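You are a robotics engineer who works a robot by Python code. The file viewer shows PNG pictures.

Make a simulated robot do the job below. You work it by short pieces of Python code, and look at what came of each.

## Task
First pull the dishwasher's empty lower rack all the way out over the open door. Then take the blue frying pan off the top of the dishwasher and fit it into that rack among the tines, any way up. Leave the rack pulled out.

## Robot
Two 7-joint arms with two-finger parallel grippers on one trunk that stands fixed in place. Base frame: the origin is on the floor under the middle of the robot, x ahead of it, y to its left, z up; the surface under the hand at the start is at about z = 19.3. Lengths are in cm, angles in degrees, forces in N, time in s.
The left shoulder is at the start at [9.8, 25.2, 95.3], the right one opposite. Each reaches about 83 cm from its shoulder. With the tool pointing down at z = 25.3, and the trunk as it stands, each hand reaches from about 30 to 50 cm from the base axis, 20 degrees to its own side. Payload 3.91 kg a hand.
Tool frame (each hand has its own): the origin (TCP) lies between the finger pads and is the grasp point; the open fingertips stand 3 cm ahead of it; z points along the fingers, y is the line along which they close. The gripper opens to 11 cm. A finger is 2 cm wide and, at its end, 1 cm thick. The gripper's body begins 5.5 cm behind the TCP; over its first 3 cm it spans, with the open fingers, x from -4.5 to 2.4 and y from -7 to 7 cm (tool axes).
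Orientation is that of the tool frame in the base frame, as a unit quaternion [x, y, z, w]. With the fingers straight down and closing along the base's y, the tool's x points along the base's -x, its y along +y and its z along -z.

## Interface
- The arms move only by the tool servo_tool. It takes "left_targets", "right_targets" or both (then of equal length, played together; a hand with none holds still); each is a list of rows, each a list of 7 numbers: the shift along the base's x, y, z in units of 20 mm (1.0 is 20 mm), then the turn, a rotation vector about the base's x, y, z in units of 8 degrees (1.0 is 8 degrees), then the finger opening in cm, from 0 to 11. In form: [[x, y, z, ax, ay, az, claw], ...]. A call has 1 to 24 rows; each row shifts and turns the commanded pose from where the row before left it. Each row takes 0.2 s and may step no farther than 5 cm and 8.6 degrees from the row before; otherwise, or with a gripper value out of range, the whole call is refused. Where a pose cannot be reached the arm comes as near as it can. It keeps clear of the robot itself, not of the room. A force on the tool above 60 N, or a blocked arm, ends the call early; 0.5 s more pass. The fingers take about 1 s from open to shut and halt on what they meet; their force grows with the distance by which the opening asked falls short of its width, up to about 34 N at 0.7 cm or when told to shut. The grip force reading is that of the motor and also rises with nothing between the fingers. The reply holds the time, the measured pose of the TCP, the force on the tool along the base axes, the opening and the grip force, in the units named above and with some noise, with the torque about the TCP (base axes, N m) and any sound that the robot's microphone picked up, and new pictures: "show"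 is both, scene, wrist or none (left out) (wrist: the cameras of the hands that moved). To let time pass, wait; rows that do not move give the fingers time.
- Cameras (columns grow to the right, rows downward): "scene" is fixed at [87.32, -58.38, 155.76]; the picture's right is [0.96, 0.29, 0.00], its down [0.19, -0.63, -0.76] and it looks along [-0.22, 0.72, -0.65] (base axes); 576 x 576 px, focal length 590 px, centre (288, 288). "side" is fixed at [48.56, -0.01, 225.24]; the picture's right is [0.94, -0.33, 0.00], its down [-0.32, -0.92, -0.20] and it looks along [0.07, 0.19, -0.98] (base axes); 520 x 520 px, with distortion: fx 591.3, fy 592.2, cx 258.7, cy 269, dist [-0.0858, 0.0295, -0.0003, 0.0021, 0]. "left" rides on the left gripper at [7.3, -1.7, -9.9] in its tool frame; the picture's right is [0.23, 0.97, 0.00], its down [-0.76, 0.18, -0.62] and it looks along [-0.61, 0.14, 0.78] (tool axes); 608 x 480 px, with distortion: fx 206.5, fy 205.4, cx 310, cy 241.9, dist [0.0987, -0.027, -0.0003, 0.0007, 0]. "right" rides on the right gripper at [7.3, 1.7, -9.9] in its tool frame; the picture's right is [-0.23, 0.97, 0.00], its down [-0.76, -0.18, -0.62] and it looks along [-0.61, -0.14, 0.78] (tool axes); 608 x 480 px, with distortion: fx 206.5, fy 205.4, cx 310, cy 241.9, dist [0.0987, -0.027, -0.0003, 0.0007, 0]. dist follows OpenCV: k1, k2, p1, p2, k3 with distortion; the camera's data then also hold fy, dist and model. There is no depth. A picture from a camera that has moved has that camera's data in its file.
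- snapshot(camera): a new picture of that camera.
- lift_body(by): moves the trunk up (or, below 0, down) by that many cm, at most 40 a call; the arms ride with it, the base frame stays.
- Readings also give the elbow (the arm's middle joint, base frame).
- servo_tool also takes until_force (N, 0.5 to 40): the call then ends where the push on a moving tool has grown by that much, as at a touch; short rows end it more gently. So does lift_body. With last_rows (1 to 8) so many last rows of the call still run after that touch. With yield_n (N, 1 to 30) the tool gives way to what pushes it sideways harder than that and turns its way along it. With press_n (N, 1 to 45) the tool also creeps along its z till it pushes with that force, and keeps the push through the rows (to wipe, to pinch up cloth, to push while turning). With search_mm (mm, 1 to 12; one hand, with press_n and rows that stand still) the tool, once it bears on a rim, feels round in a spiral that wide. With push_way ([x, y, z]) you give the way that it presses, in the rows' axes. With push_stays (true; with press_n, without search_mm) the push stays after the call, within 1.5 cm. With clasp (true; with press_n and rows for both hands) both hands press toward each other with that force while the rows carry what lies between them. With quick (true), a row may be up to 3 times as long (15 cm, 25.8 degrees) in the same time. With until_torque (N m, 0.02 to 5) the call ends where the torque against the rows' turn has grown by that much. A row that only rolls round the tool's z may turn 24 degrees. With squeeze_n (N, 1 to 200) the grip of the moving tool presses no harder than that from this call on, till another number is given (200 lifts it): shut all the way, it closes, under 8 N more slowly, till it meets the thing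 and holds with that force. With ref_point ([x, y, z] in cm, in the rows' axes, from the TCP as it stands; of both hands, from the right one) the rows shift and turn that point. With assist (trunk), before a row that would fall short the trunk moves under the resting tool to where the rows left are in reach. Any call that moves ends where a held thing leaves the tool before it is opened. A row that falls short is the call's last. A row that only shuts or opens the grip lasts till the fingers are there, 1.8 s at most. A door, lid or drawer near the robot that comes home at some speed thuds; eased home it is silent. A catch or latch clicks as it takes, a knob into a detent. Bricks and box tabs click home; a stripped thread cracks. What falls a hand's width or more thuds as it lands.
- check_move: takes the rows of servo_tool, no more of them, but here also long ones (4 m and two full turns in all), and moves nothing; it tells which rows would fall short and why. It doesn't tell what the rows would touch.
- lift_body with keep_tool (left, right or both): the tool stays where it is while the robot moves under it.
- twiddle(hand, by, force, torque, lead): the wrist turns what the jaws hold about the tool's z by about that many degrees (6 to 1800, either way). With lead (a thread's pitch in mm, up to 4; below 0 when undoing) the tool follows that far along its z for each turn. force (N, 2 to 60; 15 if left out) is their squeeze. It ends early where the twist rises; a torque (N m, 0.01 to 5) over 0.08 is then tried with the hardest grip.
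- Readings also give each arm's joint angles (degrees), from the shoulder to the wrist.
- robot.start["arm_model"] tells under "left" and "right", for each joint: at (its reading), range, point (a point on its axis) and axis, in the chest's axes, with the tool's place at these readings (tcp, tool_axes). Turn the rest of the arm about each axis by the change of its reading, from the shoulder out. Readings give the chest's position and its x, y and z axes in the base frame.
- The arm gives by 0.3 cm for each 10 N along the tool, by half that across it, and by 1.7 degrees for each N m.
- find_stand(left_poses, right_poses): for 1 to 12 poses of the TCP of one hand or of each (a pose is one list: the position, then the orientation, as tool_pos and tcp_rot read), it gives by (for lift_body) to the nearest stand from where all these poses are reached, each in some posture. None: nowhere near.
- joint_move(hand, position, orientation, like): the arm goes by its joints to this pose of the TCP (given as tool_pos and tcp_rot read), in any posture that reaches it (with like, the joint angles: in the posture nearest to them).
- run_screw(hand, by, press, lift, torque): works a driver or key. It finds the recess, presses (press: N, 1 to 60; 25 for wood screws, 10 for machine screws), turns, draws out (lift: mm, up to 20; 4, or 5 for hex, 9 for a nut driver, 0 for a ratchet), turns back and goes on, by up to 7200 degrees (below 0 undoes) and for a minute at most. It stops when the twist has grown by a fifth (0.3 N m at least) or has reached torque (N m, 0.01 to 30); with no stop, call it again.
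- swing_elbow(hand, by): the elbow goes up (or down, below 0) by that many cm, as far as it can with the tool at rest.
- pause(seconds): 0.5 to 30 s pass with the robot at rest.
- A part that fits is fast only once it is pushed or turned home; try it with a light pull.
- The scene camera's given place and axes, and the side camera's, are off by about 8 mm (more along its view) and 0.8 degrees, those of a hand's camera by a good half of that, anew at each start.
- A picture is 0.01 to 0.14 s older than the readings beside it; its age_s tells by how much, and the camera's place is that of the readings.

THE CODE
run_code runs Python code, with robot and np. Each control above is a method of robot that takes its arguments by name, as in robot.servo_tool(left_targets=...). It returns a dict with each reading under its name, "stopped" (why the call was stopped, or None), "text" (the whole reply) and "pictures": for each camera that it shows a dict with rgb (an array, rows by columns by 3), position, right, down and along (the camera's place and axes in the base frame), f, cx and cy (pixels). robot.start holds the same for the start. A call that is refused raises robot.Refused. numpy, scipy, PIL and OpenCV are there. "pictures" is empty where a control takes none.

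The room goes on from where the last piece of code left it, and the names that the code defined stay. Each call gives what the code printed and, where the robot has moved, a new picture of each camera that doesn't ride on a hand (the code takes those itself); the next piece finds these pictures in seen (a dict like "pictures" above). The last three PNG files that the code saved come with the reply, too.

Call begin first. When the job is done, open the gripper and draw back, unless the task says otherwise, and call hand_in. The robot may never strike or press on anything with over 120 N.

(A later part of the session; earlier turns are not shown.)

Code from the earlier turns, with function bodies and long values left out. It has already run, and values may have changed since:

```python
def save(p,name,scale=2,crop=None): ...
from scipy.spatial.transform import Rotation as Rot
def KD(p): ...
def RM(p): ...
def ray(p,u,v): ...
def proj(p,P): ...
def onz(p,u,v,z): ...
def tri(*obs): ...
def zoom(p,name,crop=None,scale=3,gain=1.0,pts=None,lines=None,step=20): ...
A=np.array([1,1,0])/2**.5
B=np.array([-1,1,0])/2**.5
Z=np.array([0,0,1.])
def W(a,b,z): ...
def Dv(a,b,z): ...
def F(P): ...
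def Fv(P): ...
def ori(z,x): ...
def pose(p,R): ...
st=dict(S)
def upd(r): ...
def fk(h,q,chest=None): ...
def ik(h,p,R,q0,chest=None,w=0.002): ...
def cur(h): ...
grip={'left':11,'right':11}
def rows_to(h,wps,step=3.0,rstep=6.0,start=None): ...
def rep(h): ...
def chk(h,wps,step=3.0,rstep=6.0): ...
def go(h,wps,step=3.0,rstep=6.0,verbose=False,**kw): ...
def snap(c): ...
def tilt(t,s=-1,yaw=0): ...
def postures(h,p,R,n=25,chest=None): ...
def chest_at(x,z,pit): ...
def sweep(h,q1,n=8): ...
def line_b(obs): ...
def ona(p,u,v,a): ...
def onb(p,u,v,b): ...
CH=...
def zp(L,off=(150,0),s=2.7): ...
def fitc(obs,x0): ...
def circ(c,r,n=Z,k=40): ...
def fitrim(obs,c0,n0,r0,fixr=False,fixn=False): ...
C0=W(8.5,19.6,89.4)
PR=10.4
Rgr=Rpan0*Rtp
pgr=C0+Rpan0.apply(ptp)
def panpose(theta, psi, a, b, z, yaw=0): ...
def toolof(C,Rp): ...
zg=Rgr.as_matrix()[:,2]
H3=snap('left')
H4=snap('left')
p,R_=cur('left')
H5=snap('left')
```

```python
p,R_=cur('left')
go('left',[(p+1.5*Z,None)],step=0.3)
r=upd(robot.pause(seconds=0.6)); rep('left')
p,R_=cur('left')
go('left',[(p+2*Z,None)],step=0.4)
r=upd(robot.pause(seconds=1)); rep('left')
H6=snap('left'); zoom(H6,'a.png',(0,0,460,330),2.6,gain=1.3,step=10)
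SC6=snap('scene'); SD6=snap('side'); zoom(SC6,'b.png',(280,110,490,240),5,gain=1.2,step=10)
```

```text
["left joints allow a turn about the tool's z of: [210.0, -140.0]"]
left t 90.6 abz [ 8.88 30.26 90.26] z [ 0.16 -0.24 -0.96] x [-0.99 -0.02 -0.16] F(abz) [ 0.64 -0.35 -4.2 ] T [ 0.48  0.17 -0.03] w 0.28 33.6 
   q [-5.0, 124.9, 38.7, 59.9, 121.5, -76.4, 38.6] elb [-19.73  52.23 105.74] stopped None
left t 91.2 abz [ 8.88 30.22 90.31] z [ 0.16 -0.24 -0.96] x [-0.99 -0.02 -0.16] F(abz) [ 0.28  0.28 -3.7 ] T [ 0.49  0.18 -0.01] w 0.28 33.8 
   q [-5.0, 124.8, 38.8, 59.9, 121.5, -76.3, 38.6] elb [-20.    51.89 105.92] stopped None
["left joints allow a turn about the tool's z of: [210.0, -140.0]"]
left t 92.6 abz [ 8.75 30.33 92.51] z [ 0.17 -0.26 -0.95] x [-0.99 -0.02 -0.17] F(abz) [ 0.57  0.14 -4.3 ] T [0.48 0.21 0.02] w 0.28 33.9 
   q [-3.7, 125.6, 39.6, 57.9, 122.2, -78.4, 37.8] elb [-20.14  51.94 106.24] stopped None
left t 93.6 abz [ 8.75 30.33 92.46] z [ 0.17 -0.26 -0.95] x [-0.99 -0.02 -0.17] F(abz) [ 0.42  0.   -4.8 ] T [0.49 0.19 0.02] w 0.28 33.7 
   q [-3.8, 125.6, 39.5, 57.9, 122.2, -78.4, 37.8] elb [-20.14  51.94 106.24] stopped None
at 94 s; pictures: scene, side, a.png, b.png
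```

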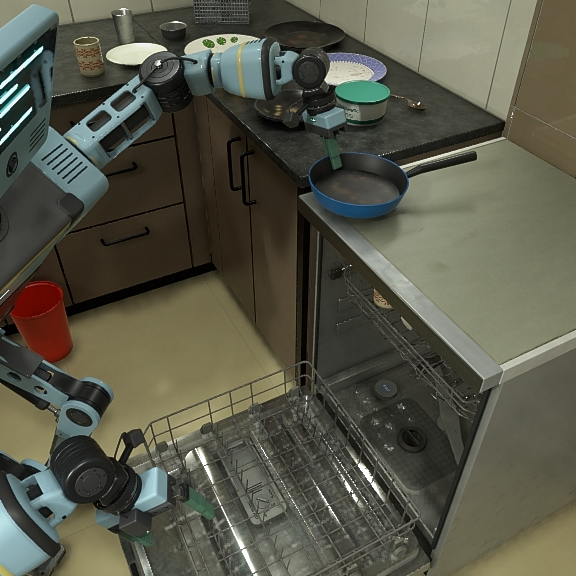

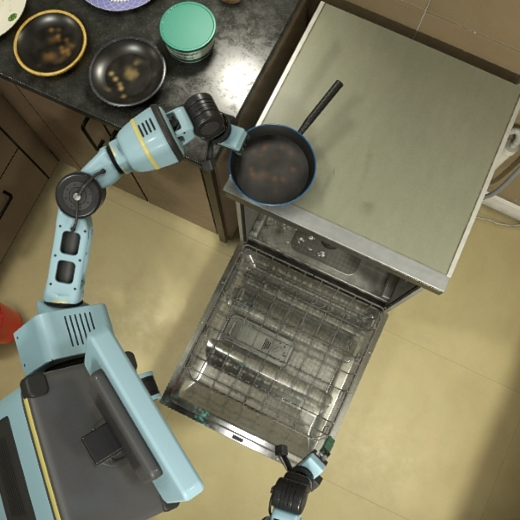

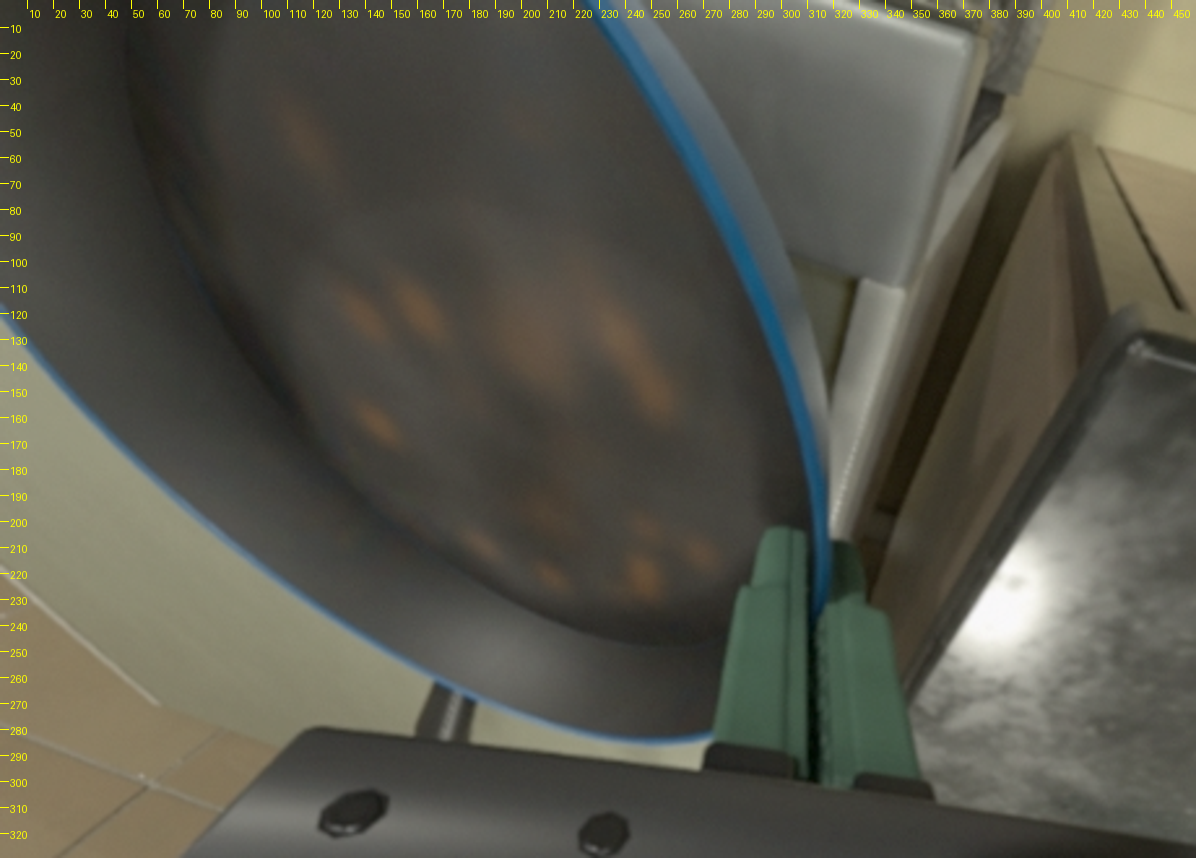

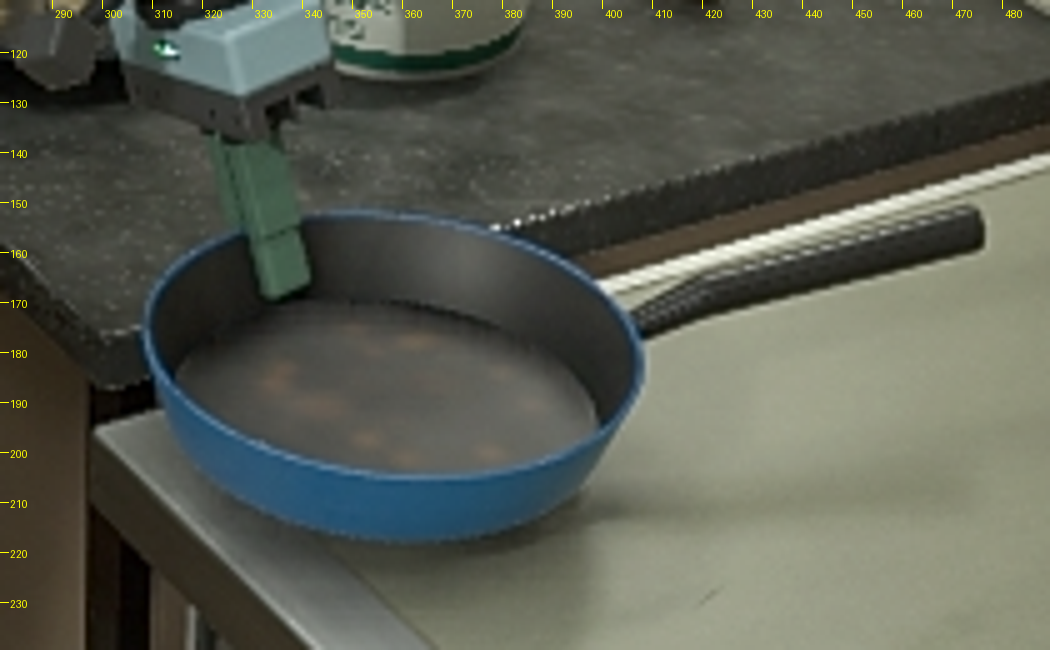

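```python
s6=[(x/5+280-.5,y/5+110-.5) for x,y in [(146,330),(175,272),(235,235),(360,212),(490,229),(590,280),(641,350),(615,415),(530,463),(410,477),(290,458),(190,405)]]
h6=[(x/2.6-.5,y/2.6-.5) for x,y in [(600,5),(665,120),(735,250),(795,400),(822,540),(700,738),(620,739),(520,715),(400,660),(280,583),(150,470),(30,345)]]
print(np.array(st['left_tool_pos']))
c6,n6,r6,res=fitrim([(H6,*q) for q in h6],W(8.7,20,92.3),Z,10.4,fixr=True); print(res)
off=W(8.58,19.83,89.95)-C0
c7,n7,r7,res=fitrim([(SC6,*q) for q in s6],W(8.7,20,92.7),Z,10.32,fixr=True); print(res,F(c7-off))
# model of rack (a,b,z)
segs=[]
ROWS=[-39.3,-28.3,-16.8,-6.4]; ZF=24.0
for b in np.arange(-3.5,4)*5.86: segs.append(((-46.5,b,ZF),(0.5,b,ZF)))
for a in ROWS+[-22.4]: segs.append(((a,-24,ZF),(a,24,ZF)))
for a in ROWS:
    for k in range(-7,8): segs.append(((a,k*2.93,ZF),(a,k*2.93-1.45,32.1)))
for z in (29.2,34.7):
    segs+=[((-47,-22,z),(-47,22,z)),((0.9,-22,z),(0.9,22,z)),((-44,25,z),(-2,25,z)),((-44,-25,z),(-2,-25,z))]
RP=np.concatenate([np.linspace(a,b,int(np.linalg.norm(np.subtract(a,b))/0.2)+2) for a,b in segs])
def segd(P,a,b):
    a=np.array(a,float);b=np.array(b,float);t=np.clip((P-a)@(b-a)/((b-a)@(b-a)),0,1); return np.linalg.norm(P-a-np.outer(t,b-a),axis=1)
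def pansdf(P,split=False):
    Q=np.c_[np.hypot(P[:,0],P[:,1]),P[:,2]]
    d1=np.minimum(segd(Q,(0,-4.2),(9.3,-4.2)),segd(Q,(9.3,-4.2),(10.37,-0.15)))-0.18
    d2=np.minimum(segd(P,(10.5,0,-.8),(14.3,0,.5)),segd(P,(14.3,0,.5),(26.5,0,2.0)))-0.8
    return (d1,d2) if split else np.minimum(d1,d2)
Fm=np.array([A,B,Z])
def toF(C,Rp): return F(C),Rot.from_matrix(Fm@Rp.as_matrix())
COM=np.array([4.4,0,-2.3])
def describe(c,Rf):
    M=Rf.as_matrix(); n=M[:,2]; th=np.degrees(np.arcsin(n[2])); yaw=np.degrees(np.arctan2(-n[1],-n[0]))
    u=np.array([0,0,1.])-n*n[2];u/=np.linalg.norm(u)
    return 'c',np.round(c,2),'theta %.1f yaw %.1f psi %.1f'%(th,yaw,np.degrees(np.arcsin(-M[:,0]@u))),'tip',np.round(c+M@[27,0,2],1),'comz %.2f'%((c+M@COM)[2])
def settle(C,Rp,it=2500):
    c,Rf=toF(C,Rp); g=c+Rf.apply(COM)
    for i in range(it):
        M=Rf.as_matrix(); c=g-M@COM
        if i%50==0:
            d=pansdf((RP-c)@M); N=RP[d<1.5]
        L=(N-c)@M; d=pansdf(L)-0.16; k=d<0
        f=np.array([0,0,-1.]); t=np.zeros(3)
        if k.any():
            Lk=L[k]; gr=np.stack([(pansdf(Lk+e*1e-3)-pansdf(Lk-e*1e-3))/2e-3 for e in np.eye(3)],1)@M.T
            fc=gr*(d[k]*10)[:,None]; f=f+fc.sum(0); t=np.cross(N[k]-g,fc).sum(0)
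        g=g+0.012*f; Rf=Rot.from_rotvec(0.012*t/100)*Rf
    print(*describe(c,Rf)); return c,Rf,N[k]
import time
for args in [(40,13,-21.3,8.8,34.4),(40,13,-21.3,6,34.4),(30,18,-20.6,6,34.6)]:
    t0=time.time(); c,Rf,ct=settle(*panpose(*args)); print(np.unique(np.round(ct,0),axis=0).tolist(),time.time()-t0)
```

```text
[62.14 56.23 92.46]
c [ 8.92 20.14 92.5 ] n [ 0.02 -0.03  1.  ] r 10.4 rms px 0.48
[ 0.97 -0.76 -0.52  0.02  0.43 -0.06 -0.41  0.09  0.41  0.46 -0.5  -0.11]
c [ 9.48 21.07 92.24] n [ 0.   -0.03  1.  ] r 10.32 rms px 0.07
[ 0.08 -0.06 -0.02  0.05  0.06 -0.13  0.1  -0.07  0.02  0.01  0.03 -0.07] [ 9.4  20.84 91.69]
c [-21.83   7.56  34.15] theta 36.6 yaw 8.4 psi 29.7 tip [-27.9 -17.   24.6] comz 31.03
[[-28.0, -17.0, 24.0], [-28.0, -16.0, 24.0], [-28.0, -15.0, 25.0], [-28.0, 8.0, 26.0], [-24.0, 9.0, 24.0], [-17.0, -1.0, 32.0], [-17.0, 1.0, 32.0]] 5.984075307846069
c [-22.28   6.05  34.  ] theta 33.0 yaw 9.6 psi 30.7 tip [-27.5 -18.4  23.5] comz 30.86
[[-28.0, -18.0, 24.0], [-28.0, 8.0, 26.0], [-27.0, -15.0, 24.0], [-24.0, 9.0, 24.0], [-23.0, 3.0, 24.0], [-17.0, -1.0, 32.0]] 6.3987343311309814
c [-21.31   4.83  34.46] theta 29.6 yaw 5.8 psi 31.7 tip [-27.7 -18.9  23.1] comz 31.31
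[[-28.0, -18.0, 24.0], [-27.0, -15.0, 24.0], [-26.0, -15.0, 24.0], [-22.0, 4.0, 24.0], [-22.0, 5.0, 24.0], [-17.0, -4.0, 32.0], [-17.0, -1.0, 32.0]] 6.389132738113403
at 94 s; pictures: none, as the robot has not moved
```

```python
pt,Rt=cur('left')
o,d=ray(H6,169.5,281); hp=o+d*((c6+0.7*n6-o)@n6)/(d@n6); print('handle pt',F(hp),np.degrees(np.arctan2(*Fv(hp-c6)[[1,0]])),np.linalg.norm(hp-c6))
zoom(SD6,'a.png',(200,60,360,220),6,gain=1.2,step=10)
X,e=tri((SC6,475.2,155),(SD6,339.8,82.5)); print('tip',F(X-off),e,np.degrees(np.arctan2(*Fv(X-off-c6)[[1,0]])),(X-off-c6)@n6,np.linalg.norm(X-off-c6))
hx=hp-c6; hx-=n6*(hx@n6); hx/=np.linalg.norm(hx)
Rpan=Rot.from_matrix(np.array([hx,np.cross(n6,hx),n6]).T)
ptp=Rpan.inv().apply(pt-c6); Rtp=Rpan.inv()*Rt; print(ptp,Rtp.as_matrix().T)
def panof(p,R): Rp=R*Rtp.inv(); return p-Rp.apply(ptp),Rp
ang=np.linspace(0,2*np.pi,37)
PANL=[np.c_[10.45*np.cos(ang),10.45*np.sin(ang),0*ang],np.c_[9.4*np.cos(ang),9.4*np.sin(ang),0*ang-4.4],np.array([(10.5,0,-.8),(14.3,0,.5),(20,0,1.2),(27,0,2.05)])]
def panlines(p=None,R=None):
    if p is None: p,R=cur('left')
    C,Rp=panof(p,R); return [C+Rp.apply(l) for l in PANL]
def clear_dw(p,R):
    P=np.array([F(x) for x in np.concatenate(panlines(p,R))])
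    def box(lo,hi): return np.linalg.norm(np.maximum(0,np.maximum(np.array(lo)-P,P-np.array(hi))),axis=1).min()
    return round(min(box((-0.5,-30,0),(65,30,85.3)),box((0,34,0),(70,120,87.5))),1),P.min(0),P.max(0)
zoom(SC6,'b.png',(280,110,490,240),5,gain=1.2,step=10,lines=[l+off for l in panlines()])
way=[(pt+3*Z,Rt),(pt+3*Z-12*A-3*B,Rot.from_rotvec(Z*np.radians(-25))*Rt),toolof(*panpose(65,20,-19,13,92,10)),toolof(*panpose(35,24,-21,8,78,5))]
p_,R_=pt,Rt
for p2,R2 in way:
    rv=(R2*R_.inv()).as_rotvec()
    for t in (0.25,0.5,0.75,1): print(F(p_+(p2-p_)*t),clear_dw(p_+(p2-p_)*t,Rot.from_rotvec(rv*t)*R_))
    p_,R_=p2,R2
chk('left',way,step=100,rstep=170)
```

```text
handle pt [22.07 17.41 92.84] -11.7132999007277 13.435907259144642
tip [34.52 14.02 93.65] [0.18, 0.18] -13.436576912259586 1.8708123043768783 26.350184698657177
[-2.22  9.94 -0.35] [[-0.96 -0.22 -0.19]
 [-0.16  0.94 -0.29]
 [ 0.24 -0.24 -0.94]]
[ 8.75 30.33 93.21] (np.float64(3.2), array([-1.52,  9.7 , 88.51]), array([35.4 , 30.58, 94.58]))
[ 8.75 30.33 93.96] (np.float64(4.0), array([-1.52,  9.7 , 89.26]), array([35.4 , 30.58, 95.33]))
[ 8.75 30.33 94.71] (np.float64(4.7), array([-1.52,  9.7 , 90.01]), array([35.4 , 30.58, 96.08]))
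[ 8.75 30.33 95.46] (np.float64(5.5), array([-1.52,  9.7 , 90.76]), array([35.4 , 30.58, 96.83]))
[ 5.75 29.58 95.46] (np.float64(5.5), array([-5.63,  8.99, 90.76]), array([30.53, 29.87, 96.83]))
[ 2.75 28.83 95.46] (np.float64(5.5), array([-9.71,  7.73, 90.76]), array([25.37, 29.26, 96.83]))
[-0.25 28.08 95.46] (np.float64(5.5), array([-13.82,   4.65,  90.76]), array([19.94, 28.82, 96.83]))
[-3.25 27.33 95.46] (np.float64(5.5), array([-17.84,   1.84,  90.76]), array([14.27, 28.44, 96.83]))
[-4.84 23.83 95.58] (np.float64(5.7), array([-21.71,  -5.5 ,  89.01]), array([ 5.05, 26.41, 96.23]))
[-6.43 20.33 95.71] (np.float64(7.1), array([-24.85, -10.58,  87.17]), array([-4.42, 25.01, 96.11]))
[-8.02 16.82 95.83] (np.float64(8.9), array([-27.14, -13.25,  85.48]), array([-6.93, 24.05, 96.24]))
[-9.61 13.32 95.96] (np.float64(10.5), array([-28.5 , -13.59,  84.04]), array([-8.62, 23.42, 96.42]))
[-10.92  11.62  93.46] (np.float64(9.9), array([-28.58, -14.59,  79.57]), array([-9.42, 22.14, 93.95]))
[-12.22   9.92  90.97] (np.float64(10.0), array([-28.34, -15.53,  75.35]), array([-10.25,  20.89,  91.48]))
[-13.53   8.22  88.48] (np.float64(10.6), array([-27.8 , -16.42,  71.42]), array([-11.1 ,  19.67,  89.01]))
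[-14.84   6.52  85.98] (np.float64(11.5), array([-27.02, -17.27,  67.79]), array([-11.99,  18.42,  86.54]))
every row is in reach
at 94 s; pictures: scene, side, a.png, b.png
```

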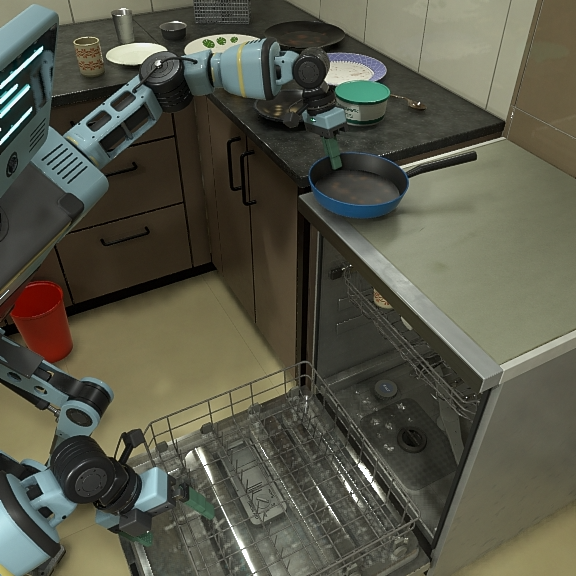

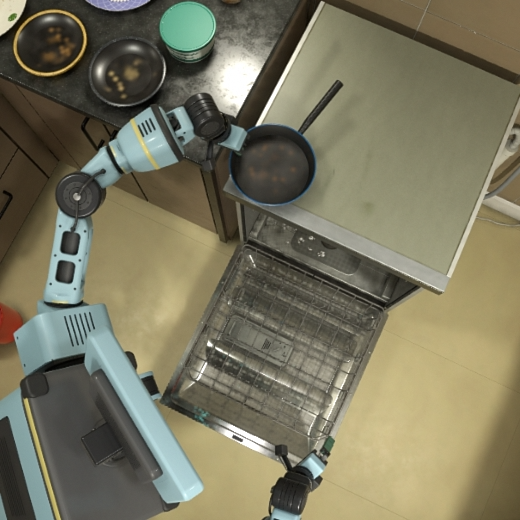

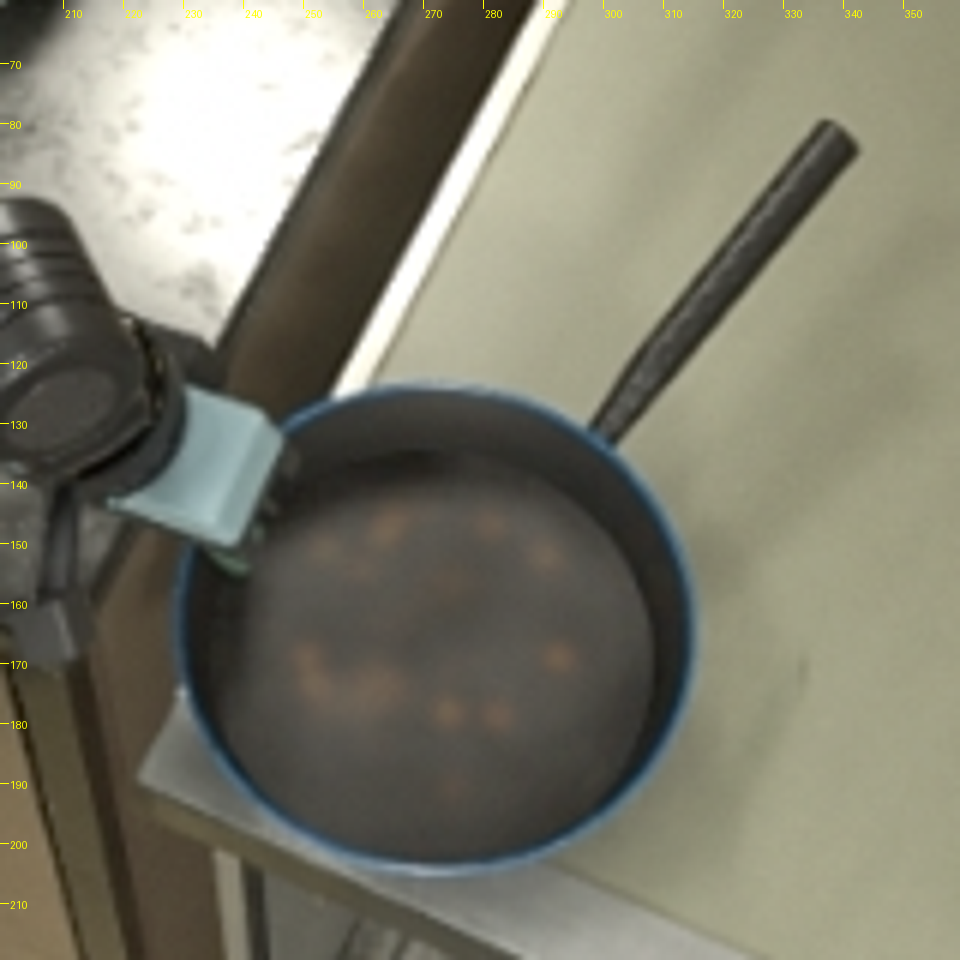

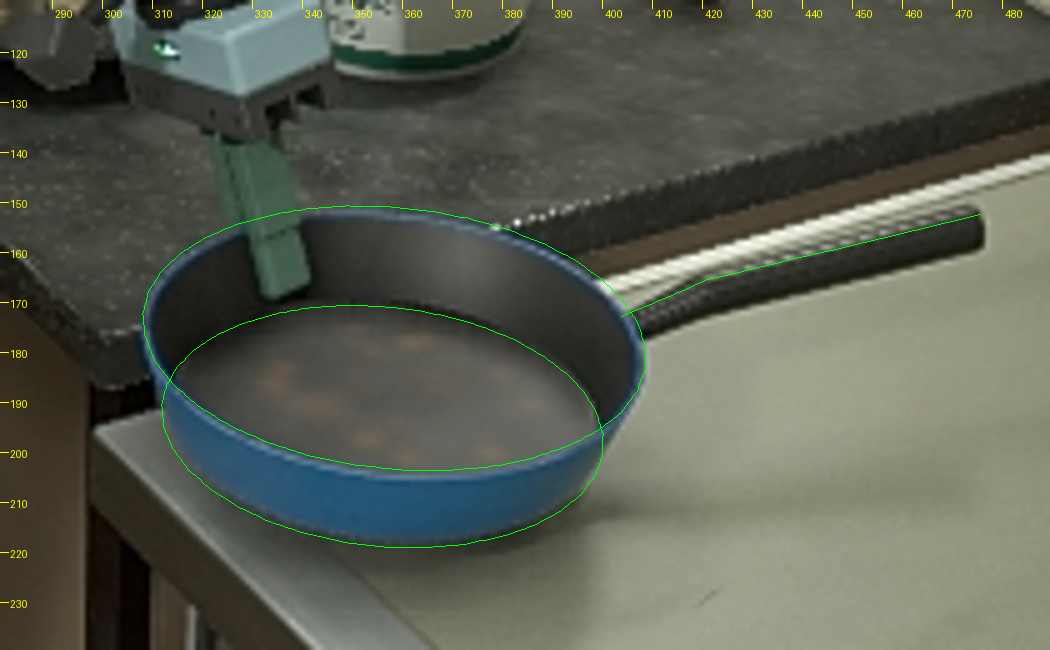

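```python
r=go('left',way[:2],step=1.2,rstep=2.5)
if not r['stopped']: r=go('left',way[2:3],step=1.2,rstep=3)
if not r['stopped']: r=go('left',way[3:],step=1.2,rstep=3)
r=upd(robot.pause(seconds=0.7)); rep('left')
H7=snap('left'); zoom(H7,'a.png',(0,0,608,330),2,gain=1.3,step=20,lines=[panlines()[2]])
```

```text
["left joints allow a turn about the tool's z of: [210.0, -160.0]"]
left t 96.8 abz [-3.14 27.32 95.48] z [ 0.04 -0.31 -0.95] x [-0.9   0.4  -0.17] F(abz) [-0.21 -0.07 -4.3 ] T [ 0.51 -0.04 -0.04] w 0.28 34.2 
   q [9.6, 118.5, 41.9, 84.0, 121.0, -83.5, 33.4] elb [-22.46  57.32 107.08] stopped None
["left joints allow a turn about the tool's z of: [160.0, -190.0]"]
left t 101.8 abz [-9.8  13.31 95.93] z [ 0.14 -0.12 -0.98] x [ 0.01  0.99 -0.12] F(abz) [ 0.42 -0.28 -3.4 ] T [ 0.21 -0.4  -0.02] w 0.28 33.9 
   q [-2.6, 140.6, 52.2, 81.8, 118.6, -83.5, -14.1] elb [-22.2   44.68 111.67] stopped None
["left joints allow a turn about the tool's z of: [180.0, -170.0]"]
left t 104.6 abz [-14.76   6.43  86.23] z [ 0.58 -0.07 -0.81] x [0.18 0.98 0.04] F(abz) [-0.07 -0.35 -5.2 ] T [ 0.08 -0.23  0.01] w 0.28 34.4 
   q [-21.6, 146.5, 66.9, 101.9, 76.7, -87.1, 9.7] elb [-19.68  37.74 106.27] stopped None
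left t 105.3 abz [-14.83   6.54  86.22] z [ 0.59 -0.07 -0.8 ] x [0.17 0.98 0.05] F(abz) [ 0.49 -0.21 -4.1 ] T [ 0.07 -0.21 -0.03] w 0.28 33.6 
   q [-21.4, 146.7, 66.7, 102.1, 76.6, -87.3, 9.8] elb [-19.95  37.87 106.29] stopped None
at 105 s; pictures: scene, side, a.png
```

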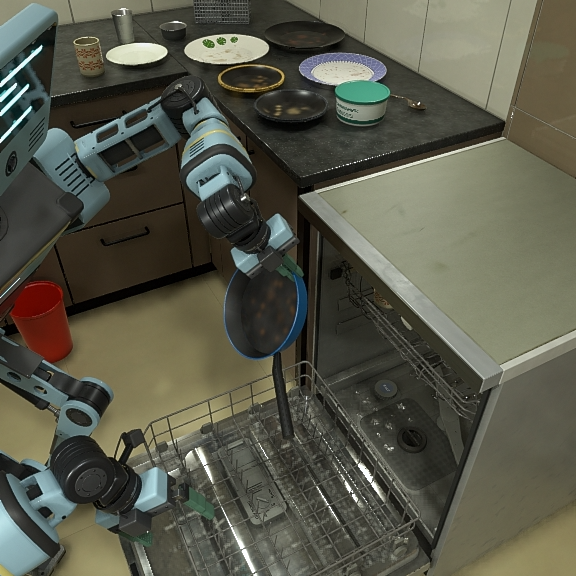

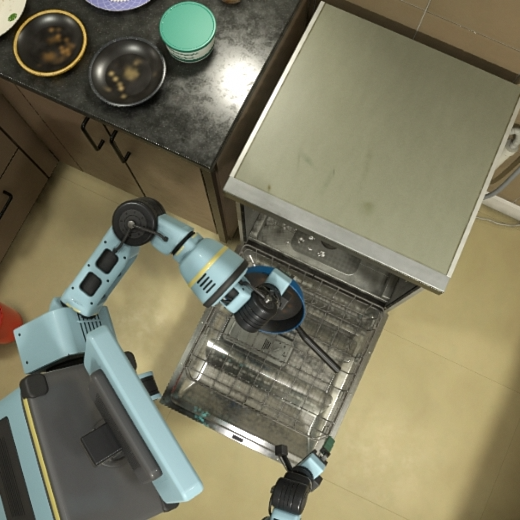

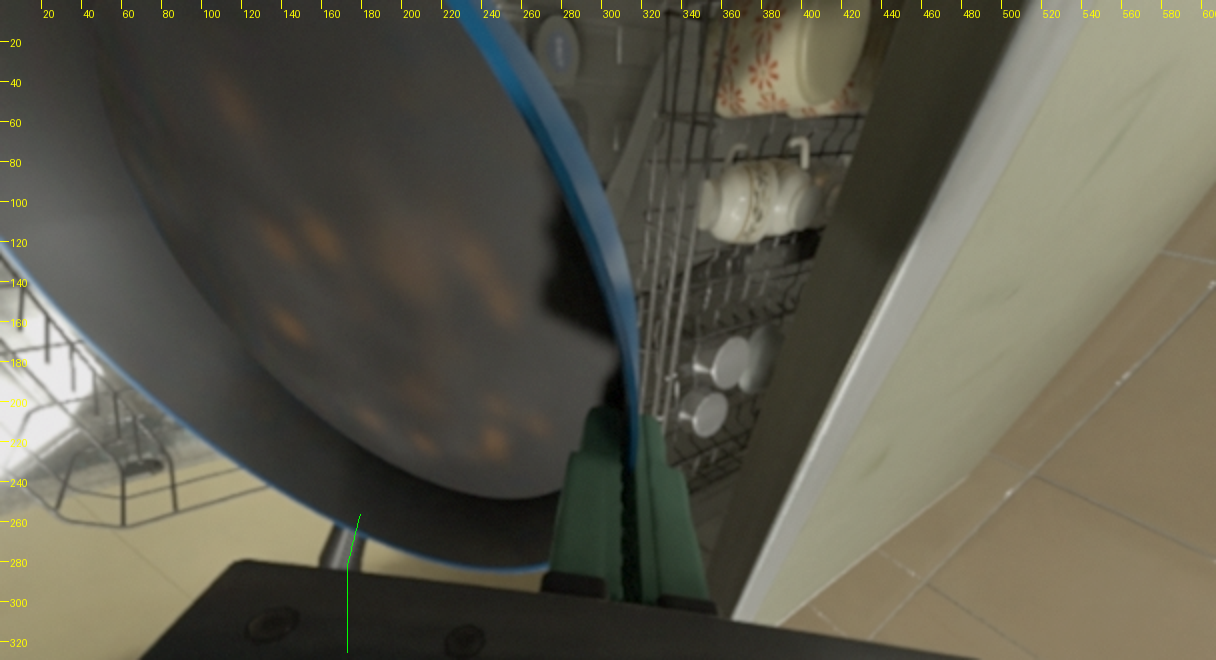

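```python
zoom(seen['side'],'a.png',(110,340,240,440),7,gain=1.3,step=10); zoom(seen['scene'],'b.png',(0,350,200,520),5,gain=1.3,step=10)
print(tri((seen['scene'],90,401),(seen['side'],143,388)))
for z in (30,35,40,45,50): print(z,onz(seen['scene'],90,401,z),onz(seen['side'],157,388,z))
print(W(-47,22,34.7),W(-44,25,34.7))
```

```text
(array([15.72, 12.62, 43.01]), [0.15, 0.15])
30 [ 7.6  20.92 30.  ] [17.6  11.94 30.  ]
35 [10.77 17.76 35.  ] [18.39 11.63 35.  ]
40 [13.94 14.61 40.  ] [19.18 11.32 40.  ]
45 [17.11 11.46 45.  ] [19.97 11.02 45.  ]
50 [20.28  8.31 50.  ] [20.77 10.71 50.  ]
[28.61 10.92 34.7 ] [28.61 15.16 34.7 ]
at 105 s; pictures: a.png, b.png
```

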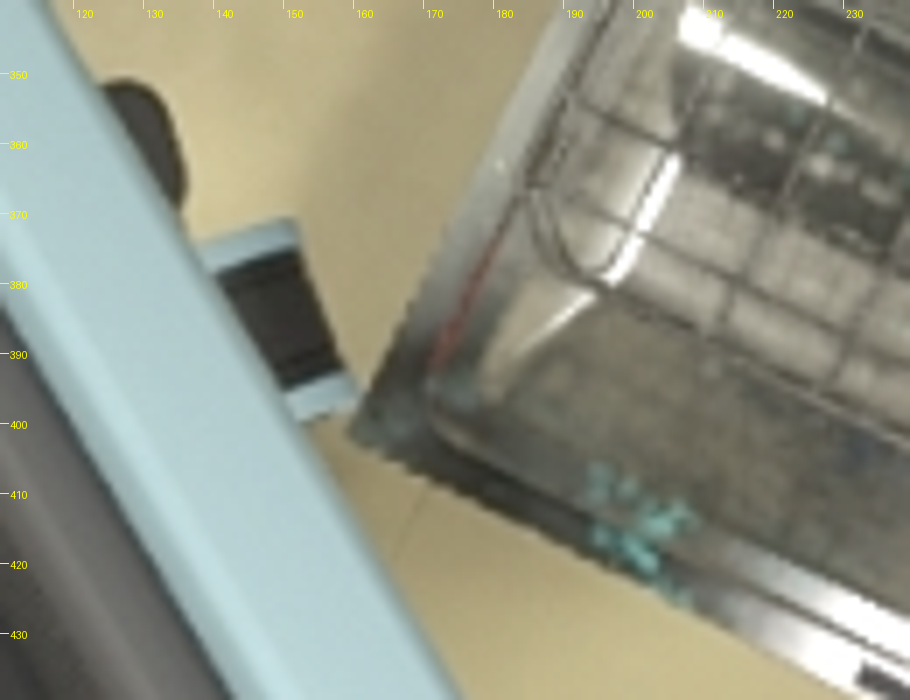

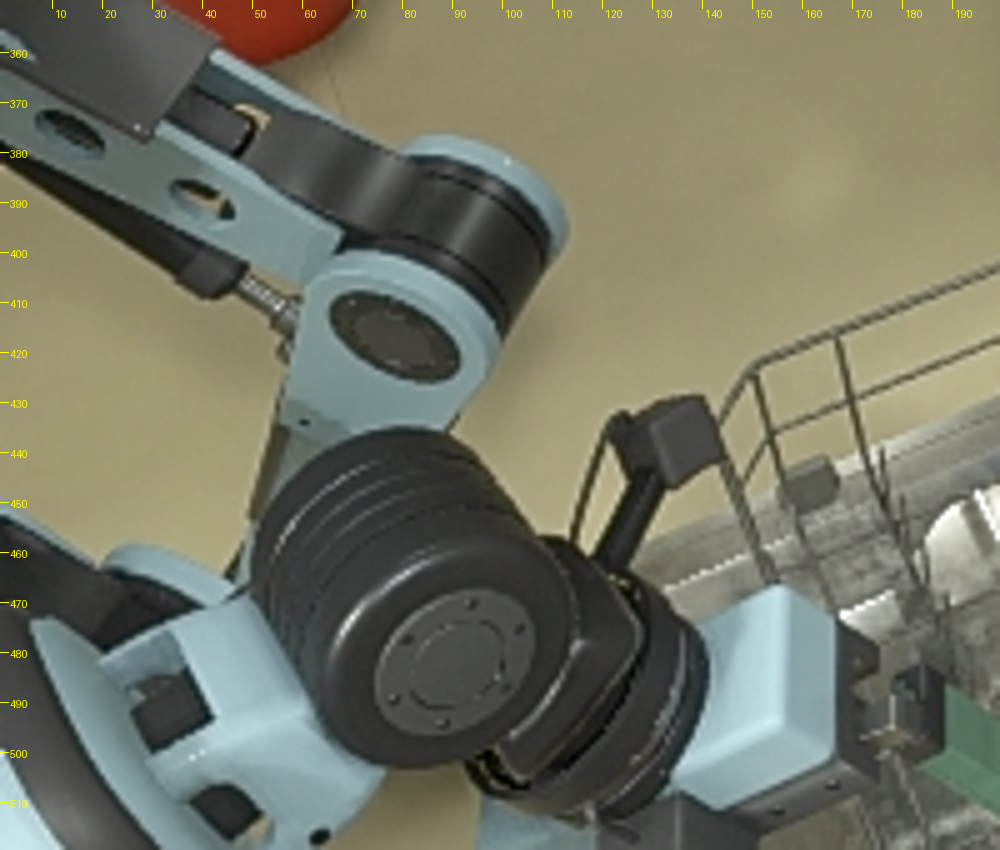

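```python
r=upd(robot.lift_body(by=-12)); print(r['stopped']); rep('left'); rep('right'); print(st['chest position'],st['trunk travel left (down, up)'])
fin=(30,26,-21.0,7.5,34.6,5)
def at(dz,da=0,db=0,f=None):
    f=f or fin; return toolof(*panpose(f[0],f[1],f[2]+da,f[3]+db,f[4]+dz,f[5]))
chk('left',[at(12),at(0),at(-2)],step=100,rstep=170)
r=go('left',[at(12)],step=1.5,rstep=3)
r=upd(robot.pause(seconds=0.7)); rep('left')
print(*describe(*toF(*panof(*cur('left')))))
```

```text
None
left t 107.3 abz [-14.66   6.53  74.26] z [ 0.59 -0.07 -0.81] x [0.18 0.98 0.05] F(abz) [ 0.21  0.35 -4.2 ] T [ 0.08 -0.21  0.02] w 0.28 33.5 
   q [-4.6, 146.7, 58.6, 109.8, 82.9, -83.7, 14.4] elb [-18.83  37.06  96.54] stopped None
right t 107.3 abz [-50.02 -19.91  56.16] z [ 0.47 -0.17 -0.87] x [ 0.34  0.94 -0.  ] F(abz) [-0.14  0.28  0.1 ] T [ 0.01 -0.03  0.04] w 10.97 0.1 
   q [88.4, 50.4, -47.0, 126.7, -129.5, 83.7, -55.5] elb [-87.89 -22.37  64.26] stopped None
[12.81, -0.01, 81.15] [-6.9, 44.6]
left hand would fall short: row 2, 3 (row 2: joint 1, 2 at its end (1 is at the shoulder); short by 2.1 cm and 0.0 degrees; another posture of the arm reaches the last pose; with assist the robot looks for a place from which the rows are in reach)
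["left joints allow a turn about the tool's z of: [190.0, -160.0]"]
left t 110.4 abz [-15.53   5.5   54.89] z [ 0.66 -0.05 -0.75] x [0.19 0.98 0.1 ] F(abz) [-0.49 -1.06 -4.4 ] T [ 0.08 -0.16 -0.02] w 0.28 34.1 
   q [-43.5, 146.6, 71.0, 109.7, 47.7, -93.5, 24.0] elb [-15.18  32.77  78.91] stopped None
left t 111.1 abz [-15.52   5.49  54.91] z [ 0.66 -0.05 -0.75] x [0.19 0.98 0.1 ] F(abz) [-0.35  0.35 -4.7 ] T [ 0.09 -0.16 -0.01] w 0.28 34.3 
   q [-43.4, 146.6, 71.0, 109.7, 47.8, -93.5, 24.0] elb [-15.18  32.77  78.91] stopped None
c [-20.97   7.41  46.51] theta 30.1 yaw 5.0 psi 26.1 tip [-26.5 -17.4  37.2] comz 43.68
at 111 s; pictures: scene, side
```

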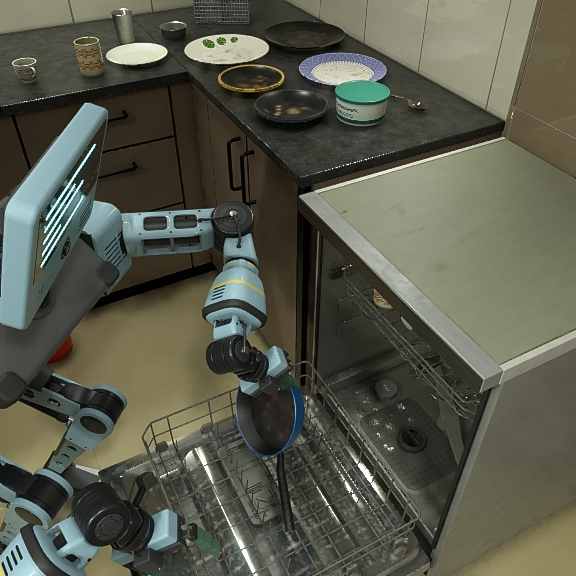

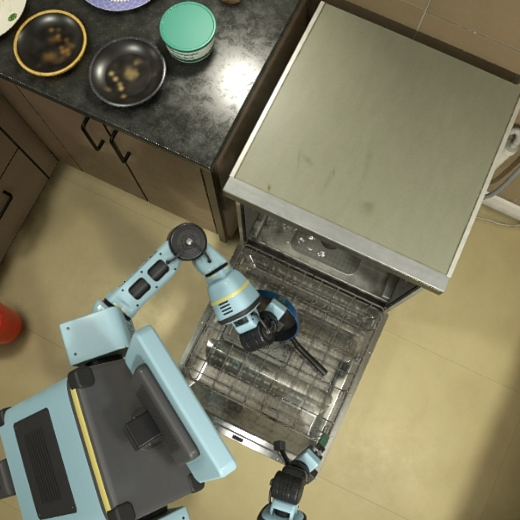

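```python
q0=np.array(st['left_joint angles'])
for b in (7.5,9.5,11.7):
    f=(30,26,-21.0,b,34.6,5)
    print(b,[(h,round(float(ik('left',*at(-1.5,f=f),q0,CH[h],w=0.0005)[1]),1)) for h in (-15,-20)])
for args in [(30,26,-21,9.5,34.7,5),(30,26,-21,11.7,34.7,5),(34,27,-21.6,11.7,34.4,7)]:
    c,Rf,ct=settle(*panpose(*args),it=2000); print(np.unique(np.round(ct,0),axis=0).tolist())
```

```text
7.5 [(-15, 1.1), (-20, 0.0)]
9.5 [(-15, 0.0), (-20, 0.0)]
11.7 [(-15, 0.0), (-20, 0.0)]
c [-21.06   9.92  34.41] theta 30.5 yaw 2.6 psi 27.5 tip [-28.  -14.4  24.7] comz 31.49
[[-28.0, -15.0, 25.0], [-28.0, -14.0, 24.0], [-28.0, -12.0, 26.0], [-22.0, 9.0, 24.0], [-22.0, 10.0, 24.0], [-17.0, 1.0, 32.0]]
c [-21.32  10.69  34.46] theta 29.6 yaw 5.8 psi 31.7 tip [-27.7 -13.   23.1] comz 31.31
[[-28.0, -12.0, 24.0], [-27.0, -9.0, 24.0], [-26.0, -9.0, 24.0], [-22.0, 10.0, 24.0], [-22.0, 11.0, 24.0], [-17.0, 1.0, 32.0], [-17.0, 2.0, 32.0], [-17.0, 4.0, 32.0]]
c [-22.28  11.91  34.  ] theta 33.0 yaw 9.6 psi 30.7 tip [-27.5 -12.5  23.5] comz 30.86
[[-28.0, -12.0, 24.0], [-28.0, 14.0, 26.0], [-27.0, -9.0, 24.0], [-24.0, 15.0, 24.0], [-23.0, 9.0, 24.0], [-17.0, 4.0, 32.0]]
at 111 s; pictures: none, as the robot has not moved
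```

```python
fin=(30,27,-21.0,9.6,34.5,4.5)
r=upd(robot.lift_body(by=-3,keep_tool='left')); print(r['stopped']); print(st['chest position'],st['trunk travel left (down, up)'])
r=go('left',[at(11)],step=1,rstep=2)
chk('left',[at(0),at(-2)],step=100,rstep=170)
def look(head,pit):
    h,p=np.radians([head,pit]); return ori(Dv(np.cos(h)*np.cos(p),np.sin(h)*np.cos(p),-np.sin(p)),Z)
wp=[(W(-43,-22,50),look(35,28))]; r=chk('right',wp)
if 'every row' in r['text']: go('right',wp,step=2,rstep=5)
def racklines(rows=(-28.3,-16.8)):
    L_=[]
    for a in rows:
        L_.append([W(a,-22,ZF),W(a,22,ZF)])
        for k in range(-7,8): L_.append([W(a,k*2.93,ZF),W(a,k*2.93-1.45,32.1)])
    return L_
K1=snap('right'); zoom(K1,'a.png',(130,0,500,280),3.3,gain=1.3,step=10); zoom(K1,'b.png',(130,0,500,280),3.3,gain=1.3,step=10,lines=racklines()+panlines())
```

```text
None
[13.58, 0.0, 78.46] [-3.9, 47.6]
["left joints allow a turn about the tool's z of: [200.0, -160.0]"]
left t 113.3 abz [-15.55   7.52  53.75] z [ 0.66 -0.05 -0.75] x [0.19 0.97 0.11] F(abz) [-0.57  0.28 -4.3 ] T [ 0.07 -0.21 -0.03] w 0.28 33.4 
   q [-40.6, 142.9, 71.3, 115.9, 48.5, -96.2, 23.9] elb [-13.96  34.44  77.06] stopped None
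every row is in reach
every row is in reach
["right joints allow a turn about the tool's z of: [240.0, -110.0]"]
right t 116.5 abz [-42.94 -22.07  50.08] z [ 0.72  0.51 -0.47] x [0.39 0.27 0.88] F(abz) [-0.35 -0.49  0.8 ] T [-0.02  0.01 -0.01] w 10.97 0.1 
   q [77.2, 36.5, -27.4, 91.2, -82.7, 68.6, -61.4] elb [-83.96 -18.38  54.44] stopped None
at 116 s; pictures: scene, side, a.png, b.png
```

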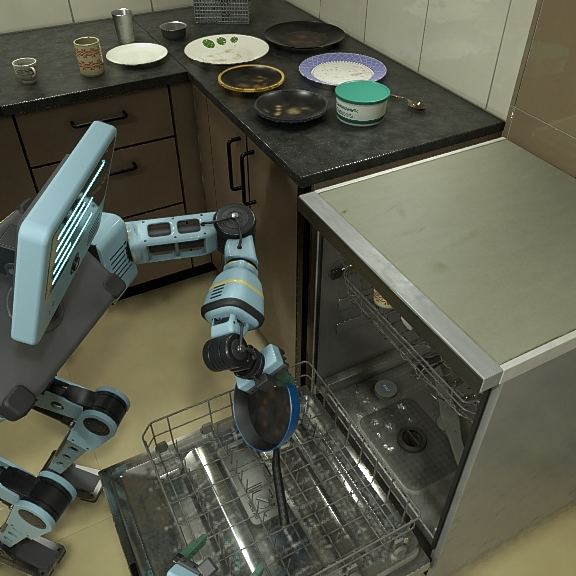

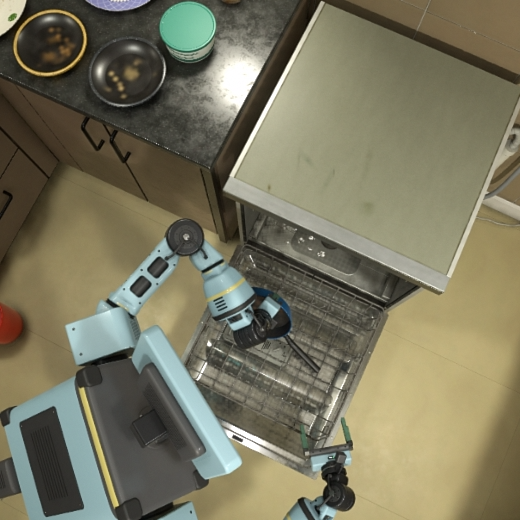

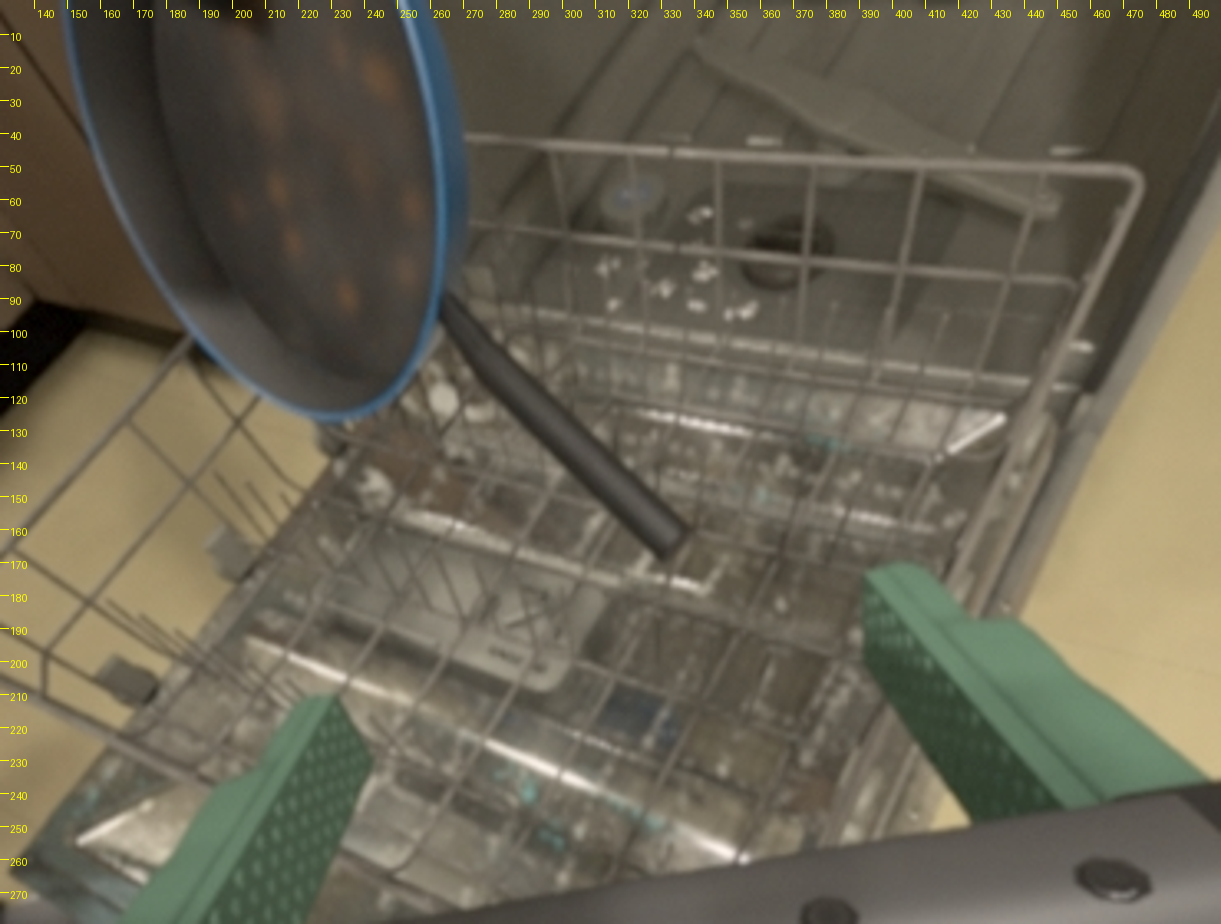

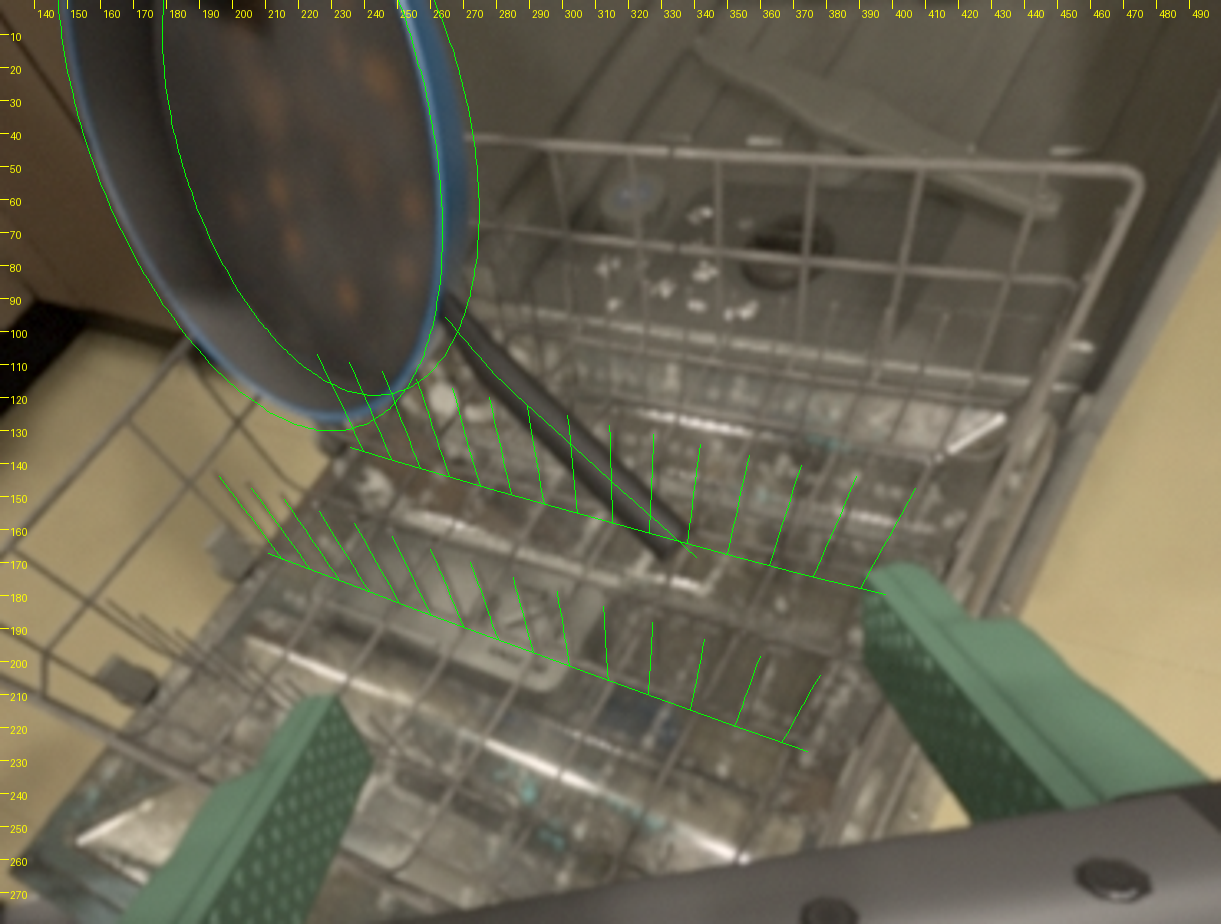

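```python
r=upd(robot.pause(seconds=1)); rep('left'); Fh=Fv(st['left_contact_force']); Th=Fv(st['left_ft_torque'])
r=go('left',[at(3,da=-0.2)],step=0.6,rstep=2,until_force=2.5)
r=upd(robot.pause(seconds=0.7)); rep('left'); print(*describe(*toF(*panof(*cur('left')))))
K2=snap('right'); zoom(K2,'a.png',(140,10,400,240),4.6,gain=1.3,step=10); zoom(K2,'b.png',(140,10,400,240),4.6,gain=1.3,step=10,lines=racklines()+panlines())
zoom(snap('scene'),'c.png',(190,370,370,576),5,gain=1.3,step=10)
```

```text
left t 117.5 abz [-15.56   7.51  53.75] z [ 0.66 -0.05 -0.75] x [0.19 0.97 0.11] F(abz) [ 0.85  0.71 -5.  ] T [ 0.08 -0.12  0.02] w 0.28 34.0 
   q [-40.6, 142.9, 71.3, 115.8, 48.5, -96.2, 23.9] elb [-13.96  34.44  77.06] stopped None
["left joints allow a turn about the tool's z of: [200.0, -150.0]"]
left t 120.9 abz [-15.75   7.49  46.  ] z [ 0.66 -0.05 -0.75] x [0.21 0.97 0.11] F(abz) [-0.28  0.   -5.2 ] T [ 0.08 -0.18 -0.02] w 0.28 33.1 
   q [-47.8, 145.5, 66.7, 110.8, 41.3, -90.9, 27.6] elb [-14.41  32.85  72.92] stopped None
left t 121.6 abz [-15.74   7.51  46.02] z [ 0.65 -0.05 -0.76] x [0.21 0.97 0.11] F(abz) [-1.2  -0.35 -4.  ] T [ 0.05 -0.15 -0.01] w 0.28 34.0 
   q [-47.7, 145.5, 66.7, 110.8, 41.4, -90.9, 27.6] elb [-14.41  32.85  72.92] stopped None
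c [-21.18   9.65  37.67] theta 30.2 yaw 4.4 psi 27.1 tip [-27.2 -14.9  28. ] comz 34.78
at 122 s; pictures: scene, side, a.png, b.png, c.png
```

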